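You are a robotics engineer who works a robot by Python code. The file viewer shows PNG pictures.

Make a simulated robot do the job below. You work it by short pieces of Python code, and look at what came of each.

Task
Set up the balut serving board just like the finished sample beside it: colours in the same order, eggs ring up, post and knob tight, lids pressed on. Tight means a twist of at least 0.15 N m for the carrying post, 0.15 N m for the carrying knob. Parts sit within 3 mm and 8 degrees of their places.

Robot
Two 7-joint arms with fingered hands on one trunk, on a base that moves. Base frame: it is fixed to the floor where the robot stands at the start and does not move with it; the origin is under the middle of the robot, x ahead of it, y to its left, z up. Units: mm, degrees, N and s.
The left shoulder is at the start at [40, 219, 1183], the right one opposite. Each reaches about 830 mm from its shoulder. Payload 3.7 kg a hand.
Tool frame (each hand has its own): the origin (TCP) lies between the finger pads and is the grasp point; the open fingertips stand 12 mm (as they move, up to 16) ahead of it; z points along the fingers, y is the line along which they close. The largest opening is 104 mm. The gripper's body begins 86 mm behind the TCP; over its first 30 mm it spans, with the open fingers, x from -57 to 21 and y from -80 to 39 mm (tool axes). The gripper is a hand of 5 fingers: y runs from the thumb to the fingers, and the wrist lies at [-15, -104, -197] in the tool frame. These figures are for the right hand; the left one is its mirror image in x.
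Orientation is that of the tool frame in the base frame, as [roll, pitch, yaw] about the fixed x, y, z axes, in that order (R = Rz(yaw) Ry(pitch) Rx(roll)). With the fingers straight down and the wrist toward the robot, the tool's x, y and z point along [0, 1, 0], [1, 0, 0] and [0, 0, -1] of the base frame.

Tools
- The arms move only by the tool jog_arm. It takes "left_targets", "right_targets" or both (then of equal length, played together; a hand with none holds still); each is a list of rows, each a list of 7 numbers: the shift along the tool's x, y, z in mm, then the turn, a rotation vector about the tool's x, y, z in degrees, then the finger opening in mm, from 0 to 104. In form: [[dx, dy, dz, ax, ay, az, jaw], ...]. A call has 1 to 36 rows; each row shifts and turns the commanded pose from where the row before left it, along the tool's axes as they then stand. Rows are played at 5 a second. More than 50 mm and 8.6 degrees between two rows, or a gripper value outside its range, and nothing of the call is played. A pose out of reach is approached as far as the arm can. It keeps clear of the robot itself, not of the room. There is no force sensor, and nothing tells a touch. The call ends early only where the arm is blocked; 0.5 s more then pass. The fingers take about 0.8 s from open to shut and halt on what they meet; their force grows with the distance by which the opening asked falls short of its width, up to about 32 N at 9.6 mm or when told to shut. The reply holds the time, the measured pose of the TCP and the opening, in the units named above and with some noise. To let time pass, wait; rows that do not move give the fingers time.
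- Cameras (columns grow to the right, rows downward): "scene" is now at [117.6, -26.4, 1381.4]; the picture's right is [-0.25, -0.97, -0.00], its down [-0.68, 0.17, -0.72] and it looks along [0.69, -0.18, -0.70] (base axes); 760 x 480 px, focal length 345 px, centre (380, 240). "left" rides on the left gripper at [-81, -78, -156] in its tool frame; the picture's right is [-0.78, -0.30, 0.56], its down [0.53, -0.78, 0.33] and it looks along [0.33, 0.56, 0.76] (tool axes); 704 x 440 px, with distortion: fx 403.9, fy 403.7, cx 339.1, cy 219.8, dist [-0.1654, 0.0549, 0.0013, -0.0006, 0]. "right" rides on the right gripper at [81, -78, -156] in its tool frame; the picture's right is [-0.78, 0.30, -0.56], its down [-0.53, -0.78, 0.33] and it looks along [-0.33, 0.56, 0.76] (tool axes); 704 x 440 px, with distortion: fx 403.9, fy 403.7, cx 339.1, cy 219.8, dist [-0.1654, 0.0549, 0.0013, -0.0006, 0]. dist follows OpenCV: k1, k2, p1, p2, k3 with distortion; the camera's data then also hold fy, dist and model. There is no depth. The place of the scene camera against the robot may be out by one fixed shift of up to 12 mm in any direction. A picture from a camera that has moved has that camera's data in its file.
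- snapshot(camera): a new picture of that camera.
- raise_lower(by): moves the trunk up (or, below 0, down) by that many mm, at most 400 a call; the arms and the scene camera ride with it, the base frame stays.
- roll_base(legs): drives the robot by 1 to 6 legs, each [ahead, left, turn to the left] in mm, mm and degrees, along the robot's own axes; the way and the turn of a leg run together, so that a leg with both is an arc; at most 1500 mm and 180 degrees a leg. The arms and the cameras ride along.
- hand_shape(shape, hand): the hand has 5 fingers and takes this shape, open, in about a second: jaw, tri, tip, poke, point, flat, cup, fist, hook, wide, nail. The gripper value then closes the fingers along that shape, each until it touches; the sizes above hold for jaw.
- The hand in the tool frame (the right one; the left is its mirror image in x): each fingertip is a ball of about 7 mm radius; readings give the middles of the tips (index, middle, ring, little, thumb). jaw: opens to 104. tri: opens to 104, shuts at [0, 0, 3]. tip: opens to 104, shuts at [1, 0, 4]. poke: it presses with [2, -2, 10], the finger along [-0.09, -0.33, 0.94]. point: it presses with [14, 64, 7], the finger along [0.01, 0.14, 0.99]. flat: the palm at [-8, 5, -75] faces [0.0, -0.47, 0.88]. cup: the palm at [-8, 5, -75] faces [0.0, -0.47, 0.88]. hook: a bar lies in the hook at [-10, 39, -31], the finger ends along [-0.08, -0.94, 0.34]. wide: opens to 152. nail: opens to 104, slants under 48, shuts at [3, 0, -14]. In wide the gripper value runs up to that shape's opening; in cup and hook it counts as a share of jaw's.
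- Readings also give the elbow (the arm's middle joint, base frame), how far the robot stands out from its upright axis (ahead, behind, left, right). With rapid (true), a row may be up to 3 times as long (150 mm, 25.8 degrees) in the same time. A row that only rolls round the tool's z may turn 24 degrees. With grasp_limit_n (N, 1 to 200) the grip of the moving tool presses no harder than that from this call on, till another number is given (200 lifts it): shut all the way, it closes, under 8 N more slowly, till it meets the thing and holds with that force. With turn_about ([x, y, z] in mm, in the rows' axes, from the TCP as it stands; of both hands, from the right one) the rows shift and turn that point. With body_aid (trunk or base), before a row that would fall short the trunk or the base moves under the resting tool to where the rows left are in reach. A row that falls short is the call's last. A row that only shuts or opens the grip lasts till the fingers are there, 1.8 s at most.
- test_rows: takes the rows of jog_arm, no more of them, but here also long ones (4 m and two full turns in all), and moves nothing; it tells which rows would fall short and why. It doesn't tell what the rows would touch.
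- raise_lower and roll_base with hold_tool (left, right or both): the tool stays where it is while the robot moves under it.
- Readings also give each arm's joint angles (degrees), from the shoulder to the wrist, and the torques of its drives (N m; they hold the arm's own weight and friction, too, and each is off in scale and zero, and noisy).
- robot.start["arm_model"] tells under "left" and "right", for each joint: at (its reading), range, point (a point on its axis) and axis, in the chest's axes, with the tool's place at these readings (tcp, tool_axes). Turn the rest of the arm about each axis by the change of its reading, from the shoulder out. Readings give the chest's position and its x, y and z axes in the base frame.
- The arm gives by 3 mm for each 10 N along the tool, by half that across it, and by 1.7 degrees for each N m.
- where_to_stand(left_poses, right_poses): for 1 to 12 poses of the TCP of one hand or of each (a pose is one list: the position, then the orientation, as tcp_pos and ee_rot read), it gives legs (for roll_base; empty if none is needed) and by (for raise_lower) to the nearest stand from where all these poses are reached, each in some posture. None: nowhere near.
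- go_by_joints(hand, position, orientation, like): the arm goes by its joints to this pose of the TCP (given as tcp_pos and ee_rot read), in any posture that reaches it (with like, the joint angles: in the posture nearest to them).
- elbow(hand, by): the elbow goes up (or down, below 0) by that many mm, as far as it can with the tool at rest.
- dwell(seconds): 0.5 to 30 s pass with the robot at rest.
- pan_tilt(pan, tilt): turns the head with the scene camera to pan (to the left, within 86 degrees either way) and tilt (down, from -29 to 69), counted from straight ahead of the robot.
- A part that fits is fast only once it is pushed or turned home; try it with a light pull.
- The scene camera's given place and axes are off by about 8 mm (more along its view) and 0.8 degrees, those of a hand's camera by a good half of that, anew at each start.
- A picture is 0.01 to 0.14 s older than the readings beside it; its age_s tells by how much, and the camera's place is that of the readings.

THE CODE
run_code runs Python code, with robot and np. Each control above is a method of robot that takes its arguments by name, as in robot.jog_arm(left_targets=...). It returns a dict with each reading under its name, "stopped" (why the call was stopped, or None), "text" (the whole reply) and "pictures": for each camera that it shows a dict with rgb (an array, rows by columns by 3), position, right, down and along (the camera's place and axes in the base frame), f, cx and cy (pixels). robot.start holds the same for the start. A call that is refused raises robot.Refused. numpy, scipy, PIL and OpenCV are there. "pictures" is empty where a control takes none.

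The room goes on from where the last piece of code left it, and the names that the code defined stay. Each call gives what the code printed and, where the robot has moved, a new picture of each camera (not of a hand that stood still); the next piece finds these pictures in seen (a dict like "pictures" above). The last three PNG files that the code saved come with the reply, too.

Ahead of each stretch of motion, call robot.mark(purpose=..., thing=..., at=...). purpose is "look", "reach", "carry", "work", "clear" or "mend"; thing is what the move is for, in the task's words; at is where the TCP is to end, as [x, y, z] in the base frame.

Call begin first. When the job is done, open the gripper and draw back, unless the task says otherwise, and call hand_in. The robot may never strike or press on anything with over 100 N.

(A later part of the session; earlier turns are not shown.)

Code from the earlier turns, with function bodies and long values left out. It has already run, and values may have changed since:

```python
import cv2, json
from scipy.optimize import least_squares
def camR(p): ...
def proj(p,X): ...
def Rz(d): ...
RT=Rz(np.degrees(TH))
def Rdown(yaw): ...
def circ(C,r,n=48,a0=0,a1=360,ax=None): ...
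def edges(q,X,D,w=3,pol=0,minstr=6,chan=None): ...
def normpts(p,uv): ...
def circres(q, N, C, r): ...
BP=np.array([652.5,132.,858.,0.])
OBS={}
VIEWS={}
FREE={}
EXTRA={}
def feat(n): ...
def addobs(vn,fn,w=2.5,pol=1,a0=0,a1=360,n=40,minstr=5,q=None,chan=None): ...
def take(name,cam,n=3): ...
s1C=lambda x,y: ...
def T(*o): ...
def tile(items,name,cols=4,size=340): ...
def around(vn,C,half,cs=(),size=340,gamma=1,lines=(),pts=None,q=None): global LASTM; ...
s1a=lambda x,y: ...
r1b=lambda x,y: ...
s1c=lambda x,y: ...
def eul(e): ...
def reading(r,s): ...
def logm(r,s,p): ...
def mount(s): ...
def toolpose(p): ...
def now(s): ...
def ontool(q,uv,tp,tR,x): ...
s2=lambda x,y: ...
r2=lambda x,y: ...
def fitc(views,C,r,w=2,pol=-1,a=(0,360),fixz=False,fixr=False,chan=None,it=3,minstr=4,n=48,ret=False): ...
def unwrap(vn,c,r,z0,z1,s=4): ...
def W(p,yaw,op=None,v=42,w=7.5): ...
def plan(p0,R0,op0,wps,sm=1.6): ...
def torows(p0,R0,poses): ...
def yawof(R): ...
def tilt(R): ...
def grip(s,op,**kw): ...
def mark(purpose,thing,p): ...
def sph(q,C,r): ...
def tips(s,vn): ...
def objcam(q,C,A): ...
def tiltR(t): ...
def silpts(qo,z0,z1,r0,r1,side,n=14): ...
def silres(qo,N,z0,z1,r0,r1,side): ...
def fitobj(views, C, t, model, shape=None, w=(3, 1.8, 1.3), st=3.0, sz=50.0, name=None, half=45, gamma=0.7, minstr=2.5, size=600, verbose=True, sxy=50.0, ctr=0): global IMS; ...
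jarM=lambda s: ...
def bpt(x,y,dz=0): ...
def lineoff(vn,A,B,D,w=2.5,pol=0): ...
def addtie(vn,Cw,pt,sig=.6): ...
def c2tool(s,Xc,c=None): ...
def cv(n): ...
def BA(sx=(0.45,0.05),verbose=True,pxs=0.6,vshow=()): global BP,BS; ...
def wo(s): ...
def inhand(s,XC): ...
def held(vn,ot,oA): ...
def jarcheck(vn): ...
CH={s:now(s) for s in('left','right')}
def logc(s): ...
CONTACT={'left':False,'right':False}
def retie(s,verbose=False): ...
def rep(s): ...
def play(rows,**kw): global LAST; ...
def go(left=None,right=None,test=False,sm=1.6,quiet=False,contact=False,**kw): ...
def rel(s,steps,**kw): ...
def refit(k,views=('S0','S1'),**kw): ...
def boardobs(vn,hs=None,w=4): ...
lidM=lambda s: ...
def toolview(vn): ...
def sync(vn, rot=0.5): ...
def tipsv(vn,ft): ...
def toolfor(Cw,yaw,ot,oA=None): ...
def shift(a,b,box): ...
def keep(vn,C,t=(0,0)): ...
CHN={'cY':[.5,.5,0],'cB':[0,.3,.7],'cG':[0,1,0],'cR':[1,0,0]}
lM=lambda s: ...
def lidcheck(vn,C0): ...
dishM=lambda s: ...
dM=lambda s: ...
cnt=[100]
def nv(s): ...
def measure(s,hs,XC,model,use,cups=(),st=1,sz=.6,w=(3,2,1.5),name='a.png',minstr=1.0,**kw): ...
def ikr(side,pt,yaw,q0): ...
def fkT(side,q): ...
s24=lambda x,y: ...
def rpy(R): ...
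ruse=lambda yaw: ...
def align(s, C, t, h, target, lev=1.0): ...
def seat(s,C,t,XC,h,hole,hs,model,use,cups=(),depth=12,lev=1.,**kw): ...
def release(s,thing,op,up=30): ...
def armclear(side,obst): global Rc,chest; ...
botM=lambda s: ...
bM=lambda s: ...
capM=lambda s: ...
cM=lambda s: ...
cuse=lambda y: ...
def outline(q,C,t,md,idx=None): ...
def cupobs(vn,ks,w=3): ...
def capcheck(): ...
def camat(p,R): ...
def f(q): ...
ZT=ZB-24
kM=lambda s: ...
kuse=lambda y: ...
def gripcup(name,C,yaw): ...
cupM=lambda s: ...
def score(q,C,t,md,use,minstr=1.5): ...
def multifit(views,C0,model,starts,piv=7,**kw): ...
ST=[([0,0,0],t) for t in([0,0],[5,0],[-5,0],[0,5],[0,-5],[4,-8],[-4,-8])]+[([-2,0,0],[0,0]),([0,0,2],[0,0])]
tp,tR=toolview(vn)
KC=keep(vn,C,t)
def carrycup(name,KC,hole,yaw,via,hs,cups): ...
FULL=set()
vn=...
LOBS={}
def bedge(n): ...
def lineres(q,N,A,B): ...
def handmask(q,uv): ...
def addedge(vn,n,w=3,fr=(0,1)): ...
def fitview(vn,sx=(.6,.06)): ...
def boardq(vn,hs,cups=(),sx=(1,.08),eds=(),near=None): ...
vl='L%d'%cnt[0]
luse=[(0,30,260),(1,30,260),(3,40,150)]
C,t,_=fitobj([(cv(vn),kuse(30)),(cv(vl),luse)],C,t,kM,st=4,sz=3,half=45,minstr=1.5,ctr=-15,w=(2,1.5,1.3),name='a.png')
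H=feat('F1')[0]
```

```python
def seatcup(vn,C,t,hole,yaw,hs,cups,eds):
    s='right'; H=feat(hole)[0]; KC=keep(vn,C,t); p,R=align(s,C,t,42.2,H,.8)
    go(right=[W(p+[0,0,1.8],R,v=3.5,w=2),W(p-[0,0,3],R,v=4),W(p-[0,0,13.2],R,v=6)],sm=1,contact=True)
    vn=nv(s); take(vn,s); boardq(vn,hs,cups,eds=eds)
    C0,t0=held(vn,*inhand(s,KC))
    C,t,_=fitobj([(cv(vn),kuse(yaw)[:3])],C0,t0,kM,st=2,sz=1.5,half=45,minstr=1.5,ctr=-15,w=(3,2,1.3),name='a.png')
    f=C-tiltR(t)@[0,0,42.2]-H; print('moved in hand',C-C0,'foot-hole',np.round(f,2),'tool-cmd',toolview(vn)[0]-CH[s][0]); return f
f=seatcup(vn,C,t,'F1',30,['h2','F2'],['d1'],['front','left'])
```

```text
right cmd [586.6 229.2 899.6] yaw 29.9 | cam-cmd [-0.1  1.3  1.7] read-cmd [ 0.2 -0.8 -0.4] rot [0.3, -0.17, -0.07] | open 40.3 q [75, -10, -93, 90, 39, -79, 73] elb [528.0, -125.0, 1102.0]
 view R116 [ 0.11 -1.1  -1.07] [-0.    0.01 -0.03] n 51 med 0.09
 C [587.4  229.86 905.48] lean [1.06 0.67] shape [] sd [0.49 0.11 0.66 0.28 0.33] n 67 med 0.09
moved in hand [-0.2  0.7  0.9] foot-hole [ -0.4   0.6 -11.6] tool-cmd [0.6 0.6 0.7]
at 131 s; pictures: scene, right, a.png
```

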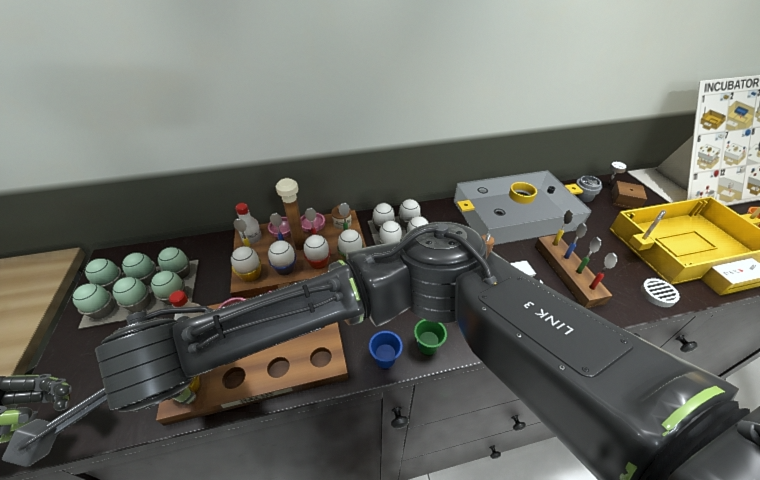

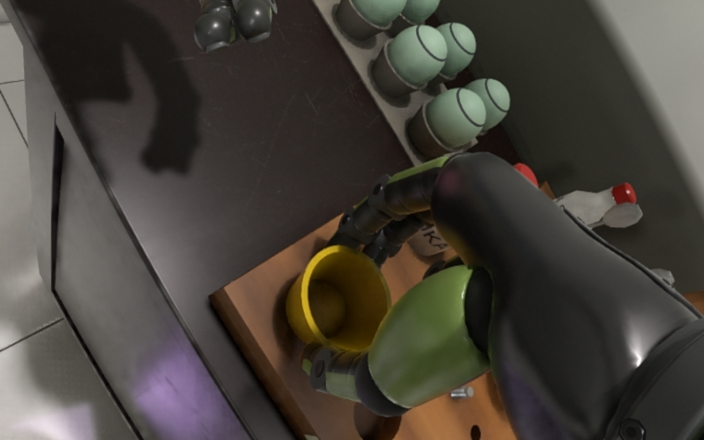

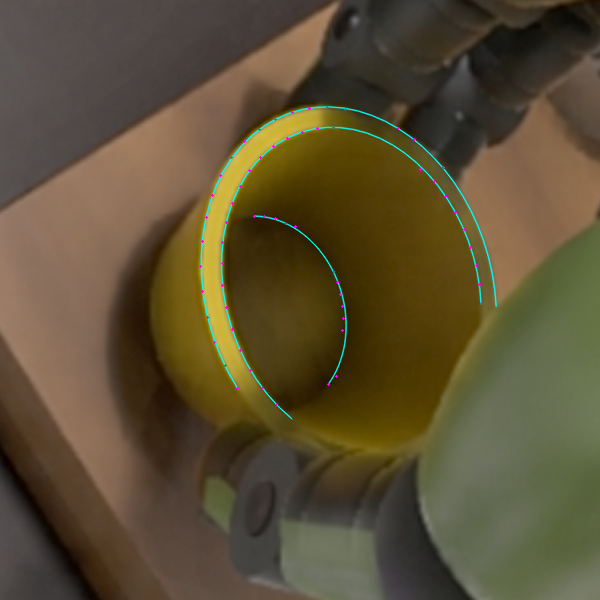

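```python
FULL.add('F1'); FREE['kY']=np.r_[feat('F1')[0]+[0,0,30.2],26.3]; CHN['kY']=CHN['cY']
def fetchcup(name,key,yaw,via):
    s='right'; C=FREE[key][:3].copy(); C[2]=ZT+42; R=RT.T@Rdown(yaw); g=C+[0,0,-3.8]-R@np.array([0,-.5,0])
    mark('reach',name,g)
    go(right=via(CH[s][0],g,R)+[W(g+[0,0,18],R,70,v=24),W(g,R,70,v=9)],sm=1.8)
    grip(s,36,grasp_limit_n=10)
    vn=nv(s); take(vn,s); EXTRA[vn]=np.r_[RT@(CH[s][0]+[0,0,.5]-toolview(vn)[0]),0,0,0]; tp,tR=toolview(vn)
    C,t=multifit([(cv(vn),kuse(yaw))],tp+[0,0,4]+tR@[0,0,0],kM,ST,st=8,sz=3,half=45,minstr=1.2,ctr=-15,w=(5,3,2,1.3),name='a.png'); print('in tool',tR.T@(C-tp))
    return keep(vn,C,t)
release('right','yellow cup',68,26)
KC=fetchcup('blue cup','cB',18,lambda p0,g,R:[W(p0+[-2,-40,12],28,70),W(g+[0,25,48],R,70)])
```

```text
right cmd [570.5 -71.2 889.1] yaw 18.0 | cam-cmd [-0.4  0.1  0.1] read-cmd [ 0.3 -0.7  0.5] rot [-0.2, 0.06, 0.31] | open 68.1 q [69, 46, -91, 134, 32, -78, 75] elb [452.0, -412.0, 1100.0]
right opening 40.4 tips [[8.9, 26.0, 3.9], [-9.4, 25.7, 3.1], [-0.1, -28.8, 1.9]]
 C [571.19 -70.94 894.2 ] lean [0.01 1.01] shape [] sd [0.24 0.1  0.37 0.18 0.22] n 95 med 0.09
 score 0.82
in tool [ 0.1  0.7 -4.6]
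at 137 s; pictures: scene, right, a.png
```

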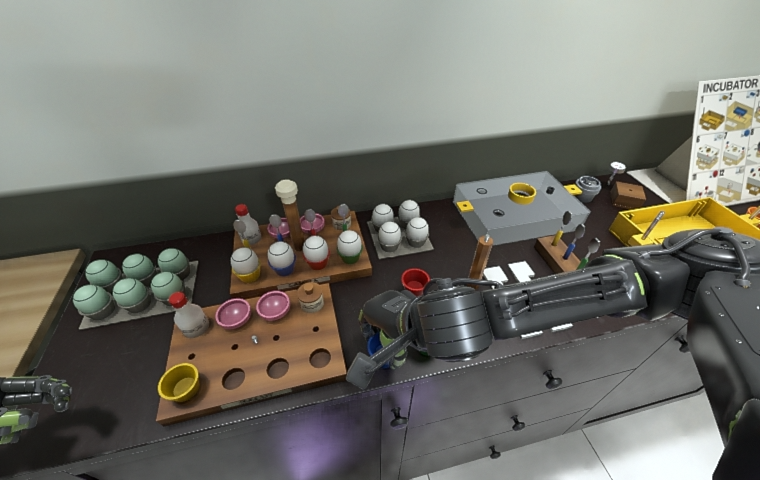

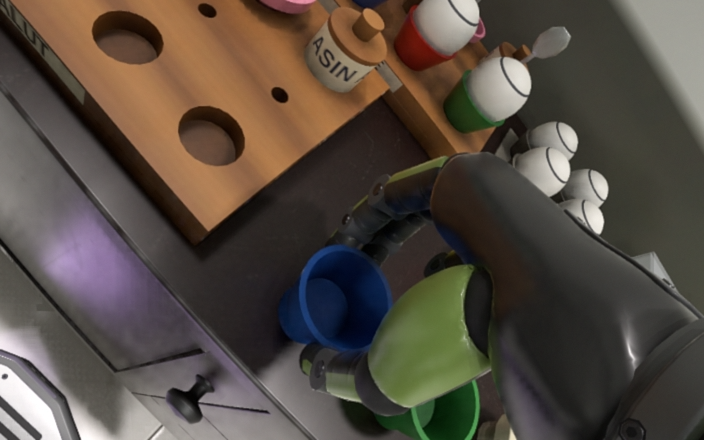

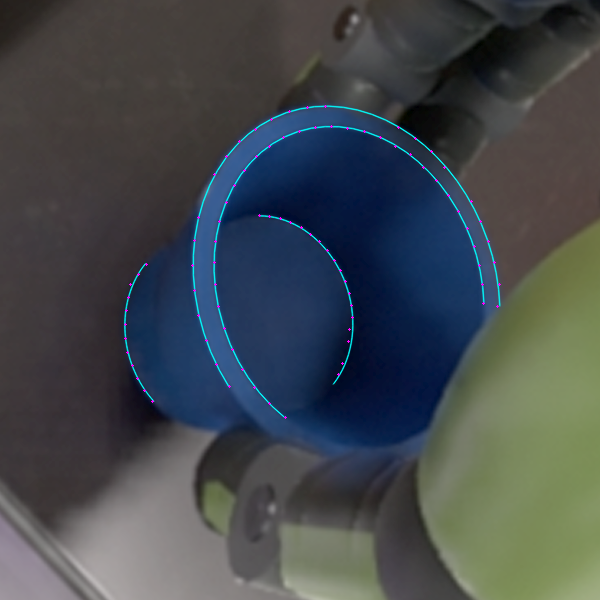

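```python
def carrycup(name,KC,hole,yaw,via,hs,cups,eds):
    s='right'; ot,oA=inhand(s,KC); H=feat(hole)[0]; pp,RR=toolfor(H+[0,0,42.2+4.5],yaw,ot,oA); p0,R0_=CH[s]
    mark('carry',name,pp-[0,0,16])
    go(right=[W(p0+[0,0,22],R0_,v=18)]+via(p0,pp,R0_,RR)+[W(pp,RR,v=12)],sm=2)
    vn=nv(s); take(vn,s,4); boardq(vn,hs,cups,eds=eds,near=hole); sync(vn)
    C0,t0=held(vn,*inhand(s,KC))
    C,t=multifit([(cv(vn),kuse(yaw))],C0,kM,[([0,0,0],t0),([0,0,0],t0+[2,0]),([0,0,0],t0+[0,2]),([0,0,0],t0-[2,2])],piv=0,st=4,sz=.7,half=45,minstr=1.2,ctr=-15,w=(3,2,1.3))
    foot=C-tiltR(t)@[0,0,42.2]; print('moved in hand',C-C0,t-t0,'foot-hole',np.round(foot-H,2)); i1=IMS[0]
    vl=nv('left'); take(vl,'left',3); boardq(vl,['h1','h2','h3'],['d1','d2','kY'],eds=['left'])
    tile([i1,around(vn,H,35,[feat(hole),(foot,16.6)],size=600,gamma=.7),around(vl,H+[0,0,20],45,[feat(hole),(foot,16.6),(C,26.3)],size=600,gamma=.7)],'a.png',3,600)
    return vn,C,t
vn,C,t=carrycup('blue cup',KC,'F2',20,lambda p0,pp,R0_,RR:[W(p0+[3,15,48],R0_,v=30),W(pp+[0,-25,20],RR)],['h1'],['kY'],['front','left'])
```

```text
right cmd [586.2 162.6 917. ] yaw 20.0 | cam-cmd [ 0.4  2.6 -0.2] read-cmd [-0.4  0.2 -0.3] rot [0.11, 0.06, -0.07] | open 39.4 q [75, 0, -90, 104, 39, -88, 83] elb [539.0, -181.0, 1102.0]
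 view R118 [-0.88 -2.4   0.21] [-0.01  0.02 -0.08] n 147 med 0.13
 sync [-0.03  0.52  0.17] [ 0.09  0.07 -0.16]
 C [586.02 163.46 922.31] lean [0.05 0.23] shape [] sd [0.24 0.1  0.38 0.2  0.31] n 68 med 0.12
 score 0.57
moved in hand [-0.8  0.2  0.6] [-0.   0.3] foot-hole [-0.9  0.5  5.2]
 view L119 [-0.17  0.39  0.04] [0.09 0.08 0.01] n 199 med 0.16
at 139 s; pictures: scene, right, a.png
```

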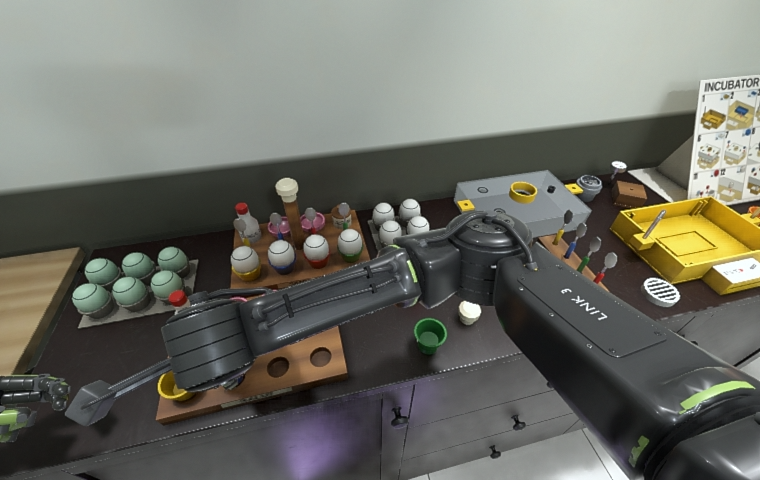

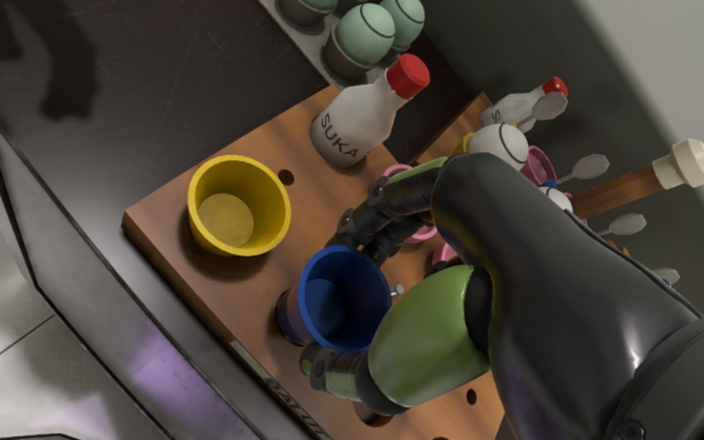

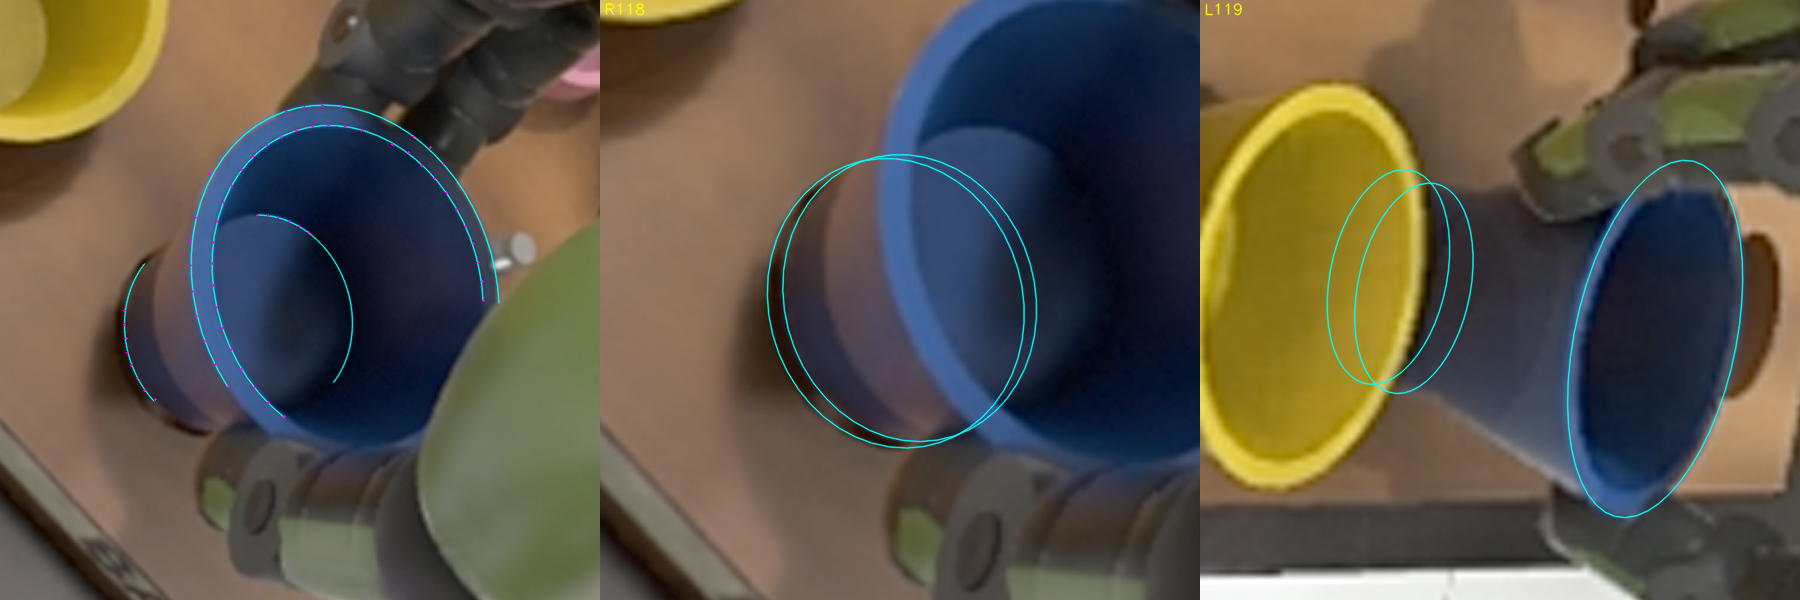

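```python
def joint(vn,C,t,yaw,hole):
    vl='L%d'%cnt[0]
    C,t,_=fitobj([(cv(vn),kuse(yaw)),(cv(vl),[(0,40,190),(1,40,260)])],C,t,kM,st=4,sz=1.5,half=45,minstr=1.5,ctr=-15,w=(2,1.5,1.3),name='b.png')
    print('foot-hole',np.round(C-tiltR(t)@[0,0,42.2]-feat(hole)[0],2)); return C,t
C,t=joint(vn,C,t,20,'F2')
f=seatcup(vn,C,t,'F2',20,['h1'],['kY'],['front','left'])
```

```text
C [586.2  163.41 922.07] lean [-0.04  0.43] shape [] sd [0.09 0.08 0.14 0.19 0.26] n 115 med 0.12
foot-hole [-0.6  0.3  5. ]
right cmd [586.9 162.5 898.9] yaw 19.9 | cam-cmd [ 0.3 -0.7 -0.7] read-cmd [-0.5 -0.5 -0.3] rot [-0.04, -0.07, 0.32] | open 37.7 q [73, 1, -91, 103, 36, -85, 83] elb [535.0, -183.0, 1092.0]
 view R120 [-0.61 -0.08  1.03] [ 0.03 -0.02 -0.01] n 113 med 0.07
 C [586.9  164.74 906.38] lean [0.58 2.83] shape [] sd [0.46 0.14 0.69 0.32 0.47] n 67 med 0.11
moved in hand [-0.3  2.1  2.1] foot-hole [ -0.4  -0.1 -10.7] tool-cmd [ 0.3 -0.2  0.4]
at 141 s; pictures: scene, right, b.png, a.png
```

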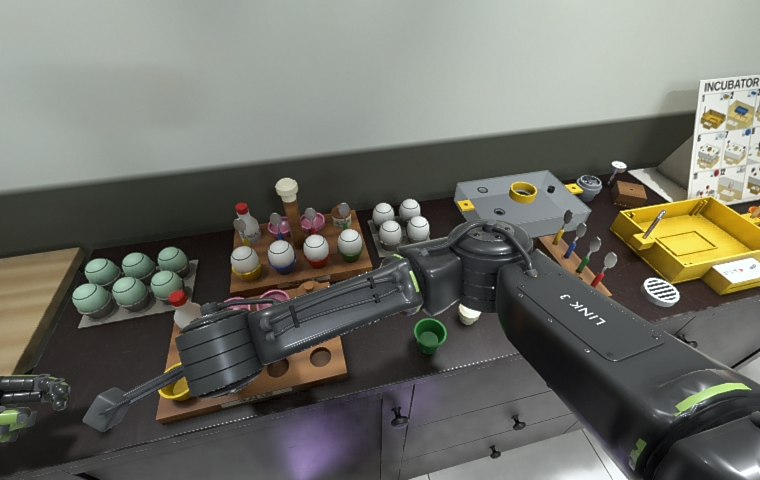

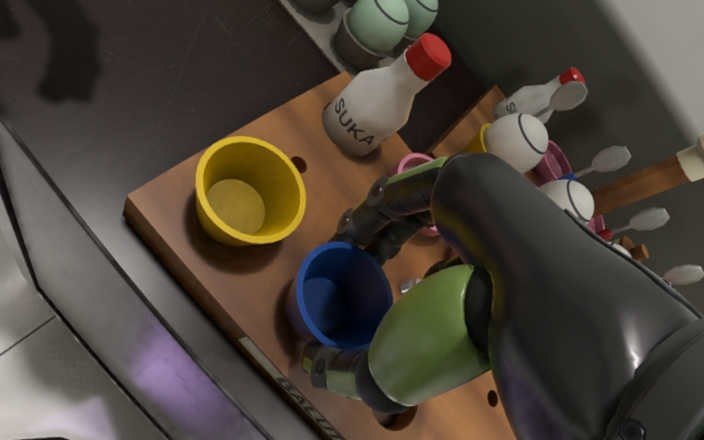

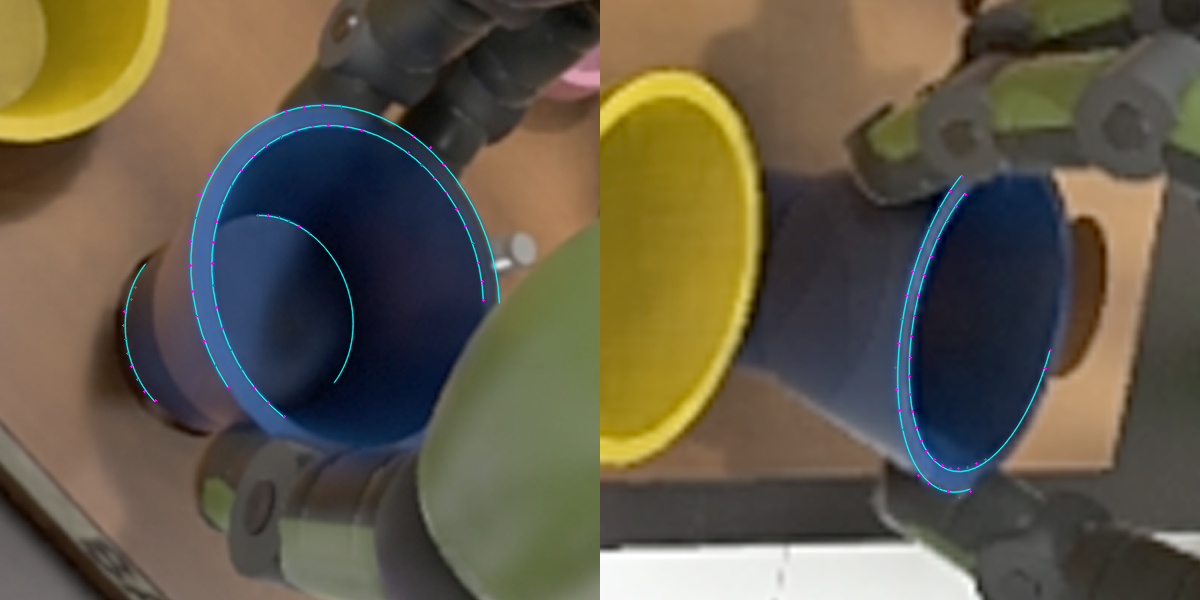

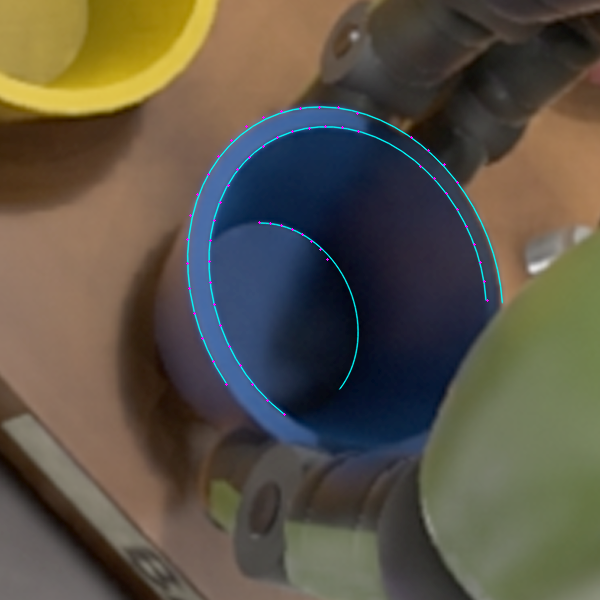

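```python
FULL.add('F2'); FREE['kB']=np.r_[feat('F2')[0]+[0,0,30.2],26.3]; CHN['kB']=CHN['cB']
release('right','blue cup',68,26)
KC=fetchcup('red cup','cR',18,lambda p0,g,R:[W(p0+[5,-50,22],19,70),W([630,-60,950],18,70),W(g+[-5,15,50],R,70)])
def checkcups(hs):
    vl=nv('left'); take(vl,'left',4); boardq(vl,['h1','h2','h3'],['d1','d2'],eds=['left'])
    vs=nv('scene'); take(vs,'scene',5); boardq(vs,[h for h in('h1','h2','h3','F2','F3','F4') if h not in FULL],['d1','d2'])
    ims=[]
    for h in hs:
        C,t,_=fitobj([(cv(vl),[(0,0,360),(1,0,360)]),(cv(vs),[(0,0,360)])],feat(h)[0]+[0,0,30.2],[0,0],kM,st=4,sz=3,half=40,minstr=1.5,ctr=-10,w=(3,2,1.3),size=400,verbose=False); ims+=IMS
        print(h,'rim-hole',C-feat(h)[0],'lean',t)
    tile(ims,'b.png',4,400)
checkcups(['F1','F2'])
```

```text
right cmd [ 687.9 -163.3  889.1] yaw 18.0 | cam-cmd [ 0.5  0.6 -0.2] read-cmd [ 1.1 -0.2  1. ] rot [-0.01, -0.02, 0.23] | open 69.8 q [71, 55, -85, 112, 49, -57, 49] elb [419.0, -447.0, 1123.0]
right opening 39.1 tips [[8.9, 25.2, 3.7], [-9.2, 26.5, 3.8], [0.1, -29.2, 2.8]]
 C [ 688.04 -163.78  894.07] lean [ 1.16 -0.89] shape [] sd [0.22 0.09 0.33 0.18 0.2 ] n 97 med 0.11
 score 0.86
in tool [-0.5 -0.  -4.5]
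 view L122 [-0.23  0.38 -0.56] [ 0.04  0.02 -0.02] n 155 med 0.12
 view S123 [ 0.58  0.26 -0.81] [-0.01  0.04  0.01] n 205 med 0.16
F1 rim-hole [-0.1  0.8 30. ] lean [-0.2 -0.2]
F2 rim-hole [-0.5  0.8 30.1] lean [-0.3  0.2]
at 148 s; pictures: scene, right, a.png, b.png
```

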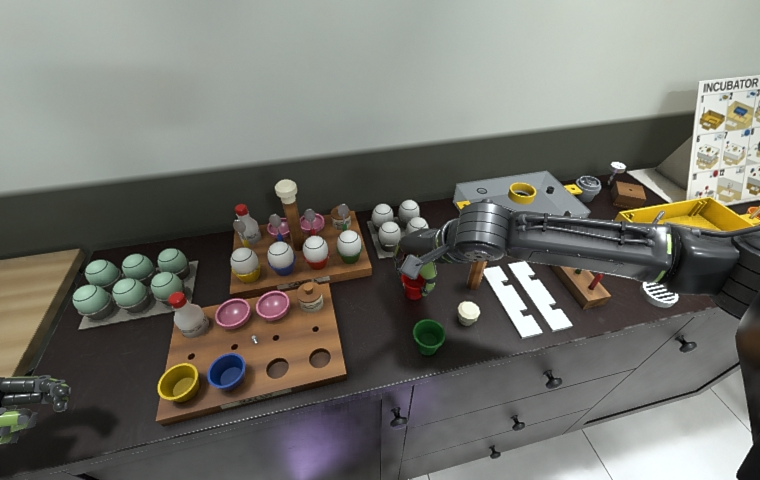

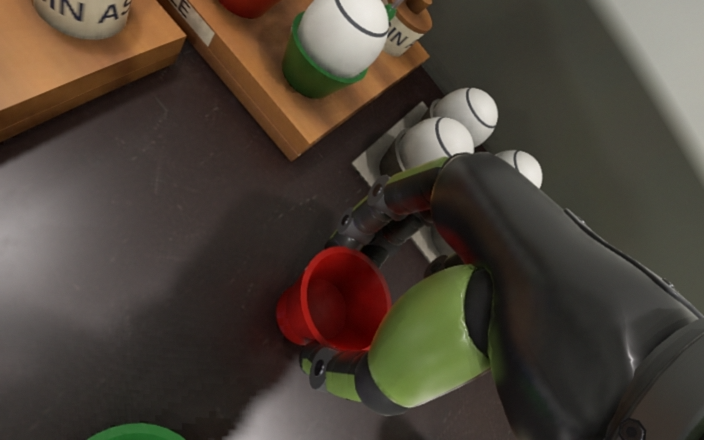

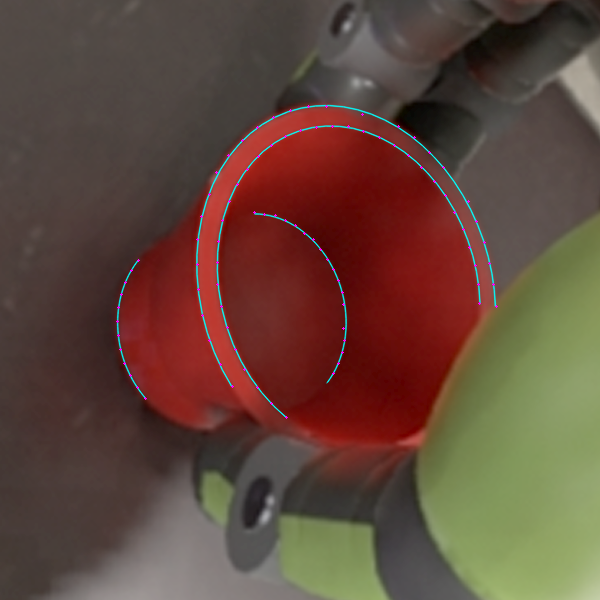

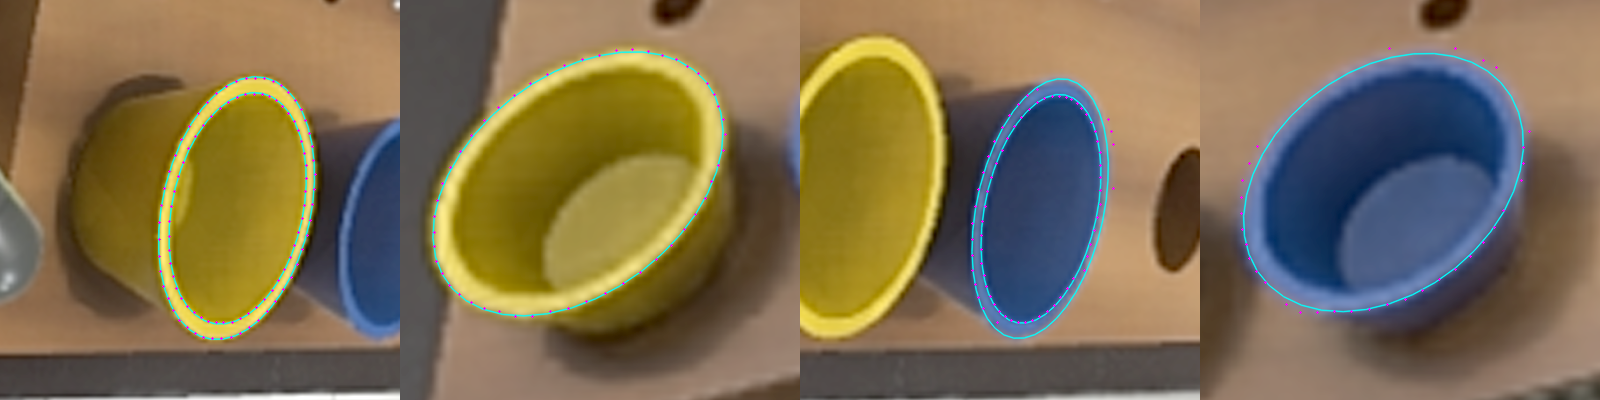

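```python
FREE['kY'][:3]=feat('F1')[0]+[-.1,.5,30.1]; FREE['kB'][:3]=feat('F2')[0]+[-.4,.5,30.1]
vn,C,t=carrycup('red cup',KC,'F3',18,lambda p0,pp,R0_,RR:[W(p0+[-12,12,52],R0_,v=30),W([606,-15,945],18),W(pp+[2,-22,20],RR)],['h1','h2'],['kY','kB'],['front','left'])
C,t=joint(vn,C,t,18,'F3')
```

```text
right cmd [586.7  97.3 917.1] yaw 18.0 | cam-cmd [-0.8  1.   0.8] read-cmd [-1.   0.   1.2] rot [-0.12, -0.02, 0.02] | open 38.8 q [75, 11, -90, 114, 37, -91, 84] elb [534.0, -239.0, 1102.0]
 view R124 [-0.41 -2.17  0.07] [ 0.07 -0.07  0.06] n 217 med 0.19
 sync [-0.38 -0.43  1.04] [-0.04 -0.08  0.08]
 C [585.75  96.25 922.7 ] lean [-0.5  -0.14] shape [] sd [0.24 0.11 0.35 0.2  0.24] n 77 med 0.10
 score 0.64
moved in hand [-0.6 -0.2  0.1] [-0.4 -0.2] foot-hole [-0.6 -0.5  5.6]
 view L125 [-0.22  0.22 -0.16] [ 0.08  0.07 -0.  ] n 203 med 0.13
 C [585.93  96.19 922.43] lean [-0.55 -0.19] shape [] sd [0.09 0.08 0.13 0.17 0.2 ] n 129 med 0.15
foot-hole [-0.4 -0.5  5.3]
at 150 s; pictures: scene, right, a.png, b.png
```

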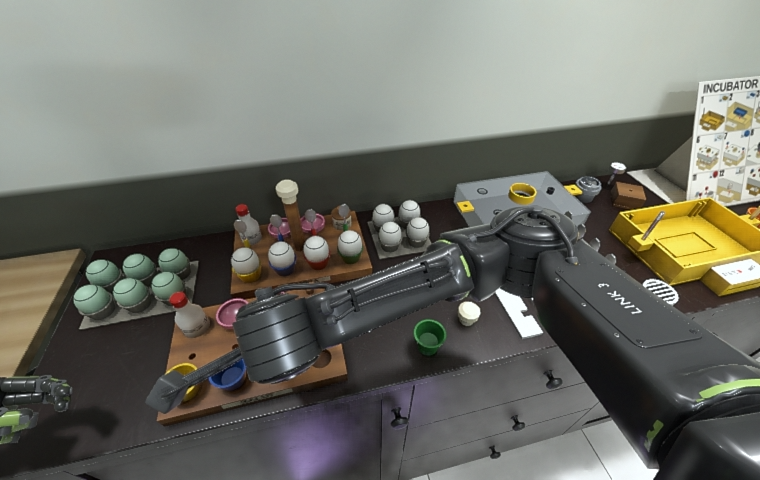

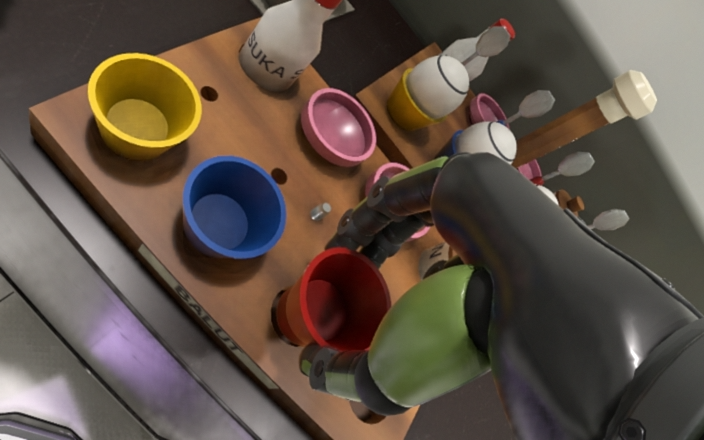

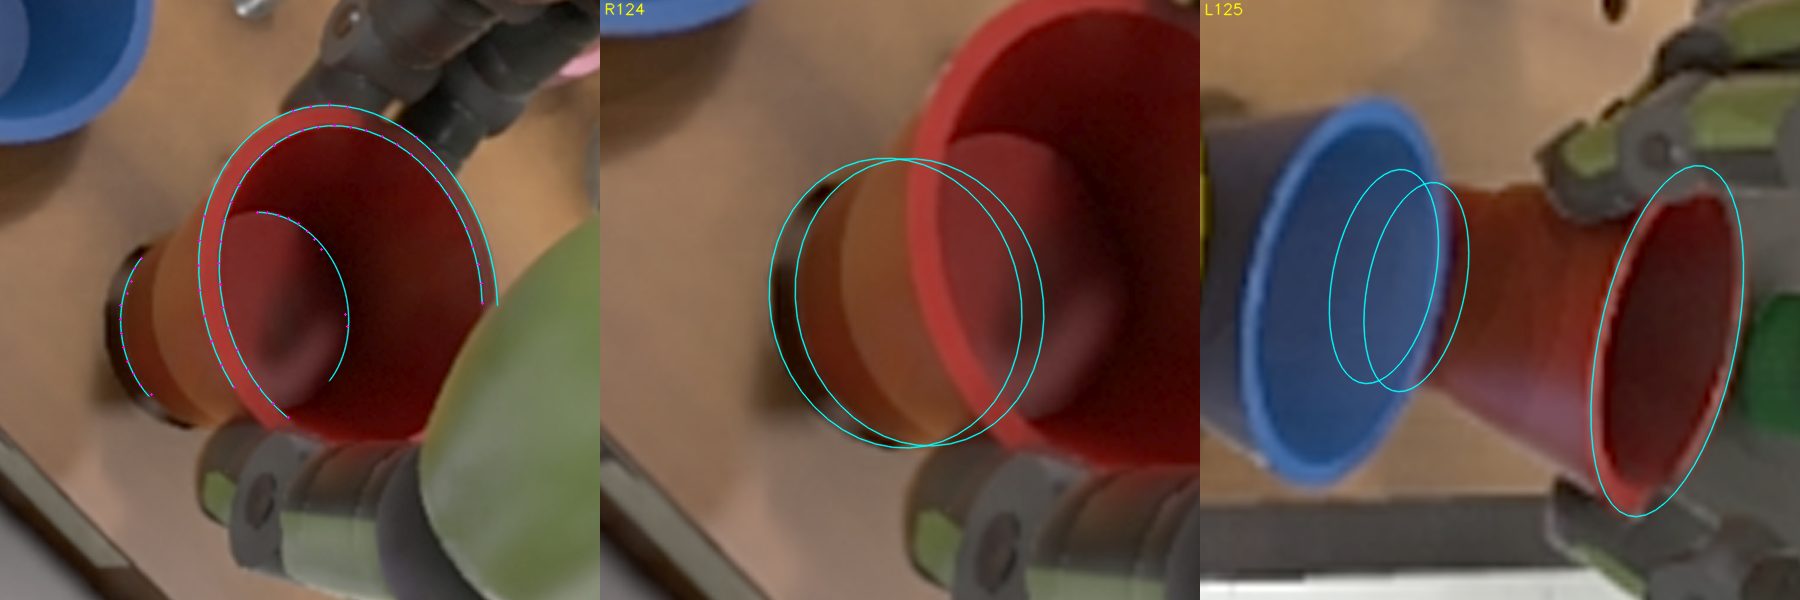

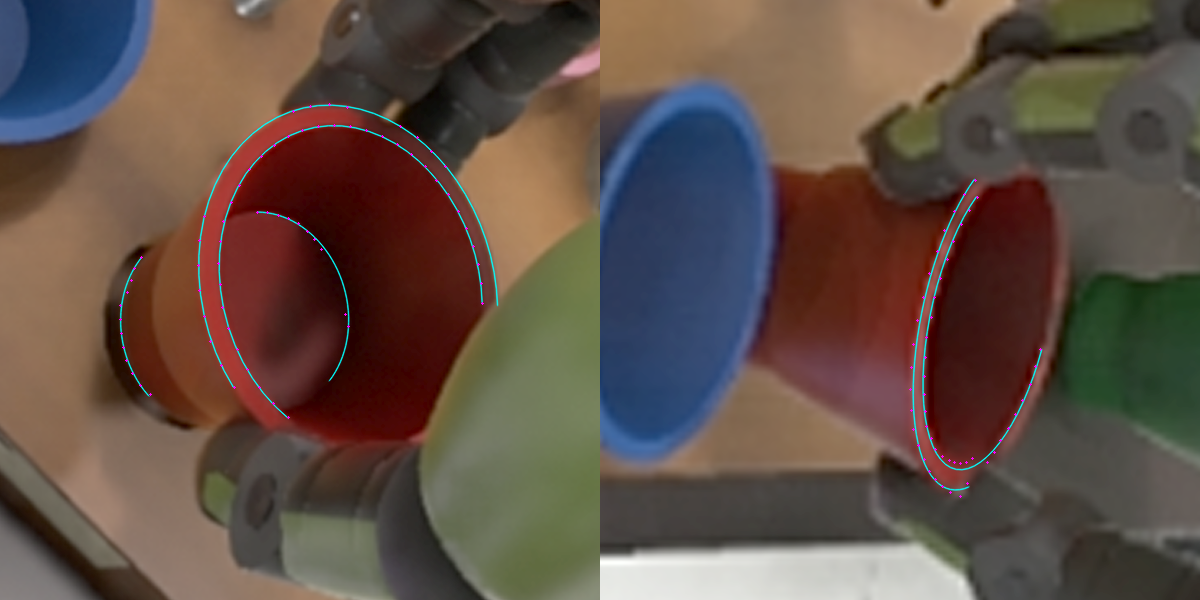

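```python
def seatcup(vn,C,t,hole,yaw,hs,cups,eds):
    s='right'; H=feat(hole)[0]; KC=keep(vn,C,t); p,R=align(s,C,t,42.2,H,.8)
    go(right=[W(p+[0,0,1.8],R,v=3.5,w=2),W(p-[0,0,3],R,v=4),W(p-[0,0,12.2],R,v=6)],sm=1,contact=True)
    vn=nv(s); take(vn,s); boardq(vn,hs,cups,eds=eds)
    C0,t0=held(vn,*inhand(s,KC))
    C,t,_=fitobj([(cv(vn),kuse(yaw)[:3])],C0,t0,kM,st=2,sz=1.5,half=45,minstr=1.5,ctr=-15,w=(4,2,1.3),name='c.png')
    f=C-tiltR(t)@[0,0,42.2]-H; print('moved in hand',C-C0,'foot-hole',np.round(f,2),'tool-cmd',toolview(vn)[0]-CH[s][0]); return f,np.linalg.norm(C-C0)
f,mv=seatcup(vn,C,t,'F3',18,['h1','h2'],['kY','kB'],['front','left'])
if f[2]<-9.5 and mv<3:
    FULL.add('F3'); FREE['kR']=np.r_[feat('F3')[0]+[0,0,30.1],26.3]; CHN['kR']=CHN['cR']
    release('right','red cup',68,26)
    KC=fetchcup('green cup','cG',15,lambda p0,g,R:[W(p0+[0,-40,12],17,70),W(g+[0,25,48],R,70)])
    checkcups(['F2','F3'])
```

```text
right cmd [587.   97.4 900.6] yaw 18.0 | cam-cmd [-0.5  1.1 -1. ] read-cmd [-0.1  0.4 -0.6] rot [0.13, 0.06, 0.05] | open 38.8 q [73, 11, -92, 113, 35, -89, 84] elb [530.0, -238.0, 1093.0]
 view R126 [-0.27 -1.24  1.53] [ 0.08 -0.07  0.01] n 184 med 0.15
 C [586.8   97.29 905.42] lean [-0.25  0.05] shape [] sd [0.47 0.19 0.67 0.3  0.43] n 68 med 0.09
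moved in hand [ 0.1 -0.  -0.1] foot-hole [  0.3   0.4 -11.7] tool-cmd [0.  0.6 0.7]
right cmd [ 574.6 -147.9  889.1] yaw 15.0 | cam-cmd [-0.4  1.  -1.5] read-cmd [ 1.2 -0.4 -1.7] rot [-0.25, 0.06, 0.2] | open 70.7 q [67, 61, -89, 136, 34, -68, 69] elb [386.0, -469.0, 1119.0]
right opening 40.5 tips [[9.1, 24.6, 3.6], [-8.7, 26.0, 3.7], [-0.5, -28.5, 2.9]]
 C [ 574.57 -148.67  895.35] lean [0.65 0.56] shape [] sd [0.23 0.11 0.37 0.18 0.19] n 93 med 0.09
 score 0.83
in tool [-0.8 -0.3 -5.8]
 view L128 [-0.22  0.36 -0.52] [ 0.04  0.02 -0.02] n 157 med 0.13
 view S129 [ 0.4   0.17 -0.64] [-0.01  0.03  0.03] n 169 med 0.15
F2 rim-hole [-0.6  0.8 29.9] lean [-0.2 -0.2]
F3 rim-hole [-0.2  0.4 30. ] lean [0.1 0.3]
at 157 s; pictures: scene, right, c.png, a.png, b.png
```

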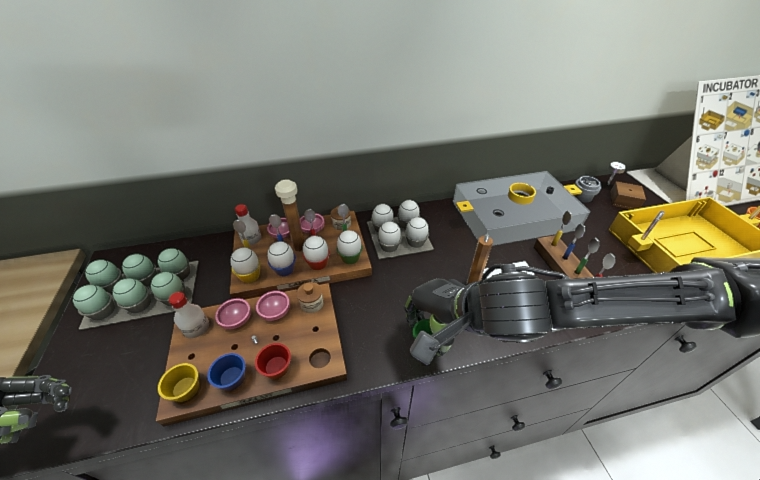

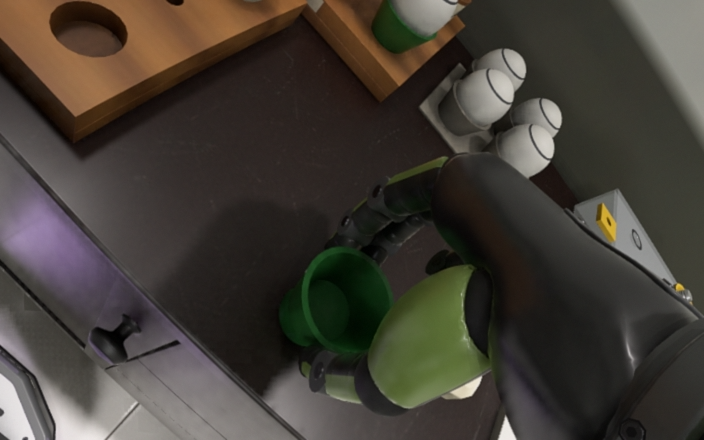

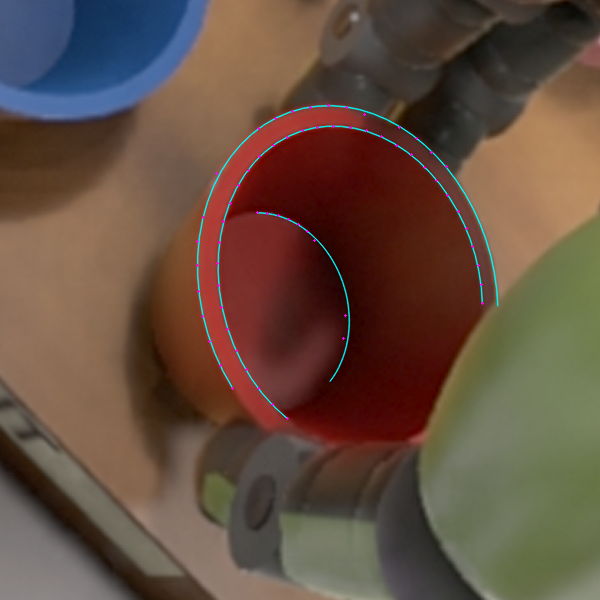

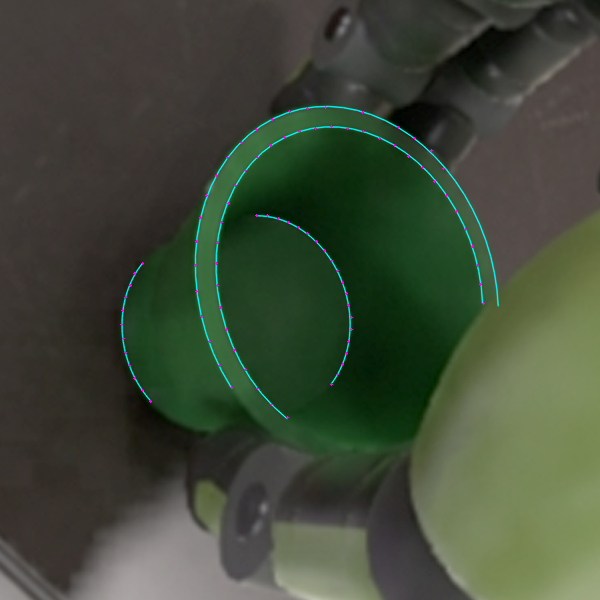

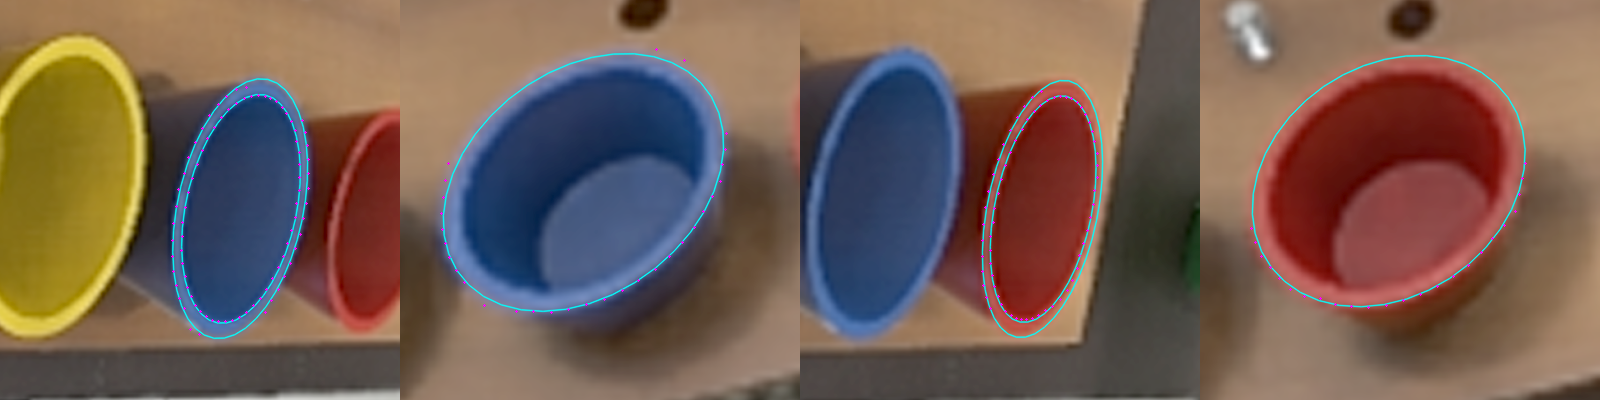

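```python
vn,C,t=carrycup('green cup',KC,'F4',15,lambda p0,pp,R0_,RR:[W(p0+[2,15,46],R0_,v=30),W(pp+[0,-25,18],RR)],['h2','h3'],['kY','kB','kR'],['front'])
C,t=joint(vn,C,t,15,'F4')
```

```text
right cmd [586.7  31.7 915.8] yaw 15.0 | cam-cmd [ 1.1 -0.6 -1.8] read-cmd [ 1.  -0.2 -1.3] rot [0.04, -0.19, 0.24] | open 38.4 q [73, 23, -89, 124, 36, -90, 83] elb [515.0, -305.0, 1098.0]
 view R130 [-0.97 -0.05  0.3 ] [0.05 0.   0.02] n 189 med 0.21
 sync [ 0.73  0.02 -1.4 ] [ 0.09 -0.18  0.26]
 C [587.6   30.11 920.87] lean [ 0.   -1.44] shape [] sd [0.27 0.12 0.4  0.2  0.27] n 79 med 0.09
 score 0.64
moved in hand [ 0.3 -0.8  0.7] [ 0.2 -1.3] foot-hole [1.  0.3 3.8]
 view L131 [-0.07  0.49 -0.18] [ 0.08  0.08 -0.01] n 197 med 0.13
 C [587.65  30.1  920.83] lean [ 0.01 -1.42] shape [] sd [0.1  0.08 0.13 0.18 0.22] n 131 med 0.15
foot-hole [1.  0.3 3.8]
at 160 s; pictures: scene, right, a.png, b.png
```

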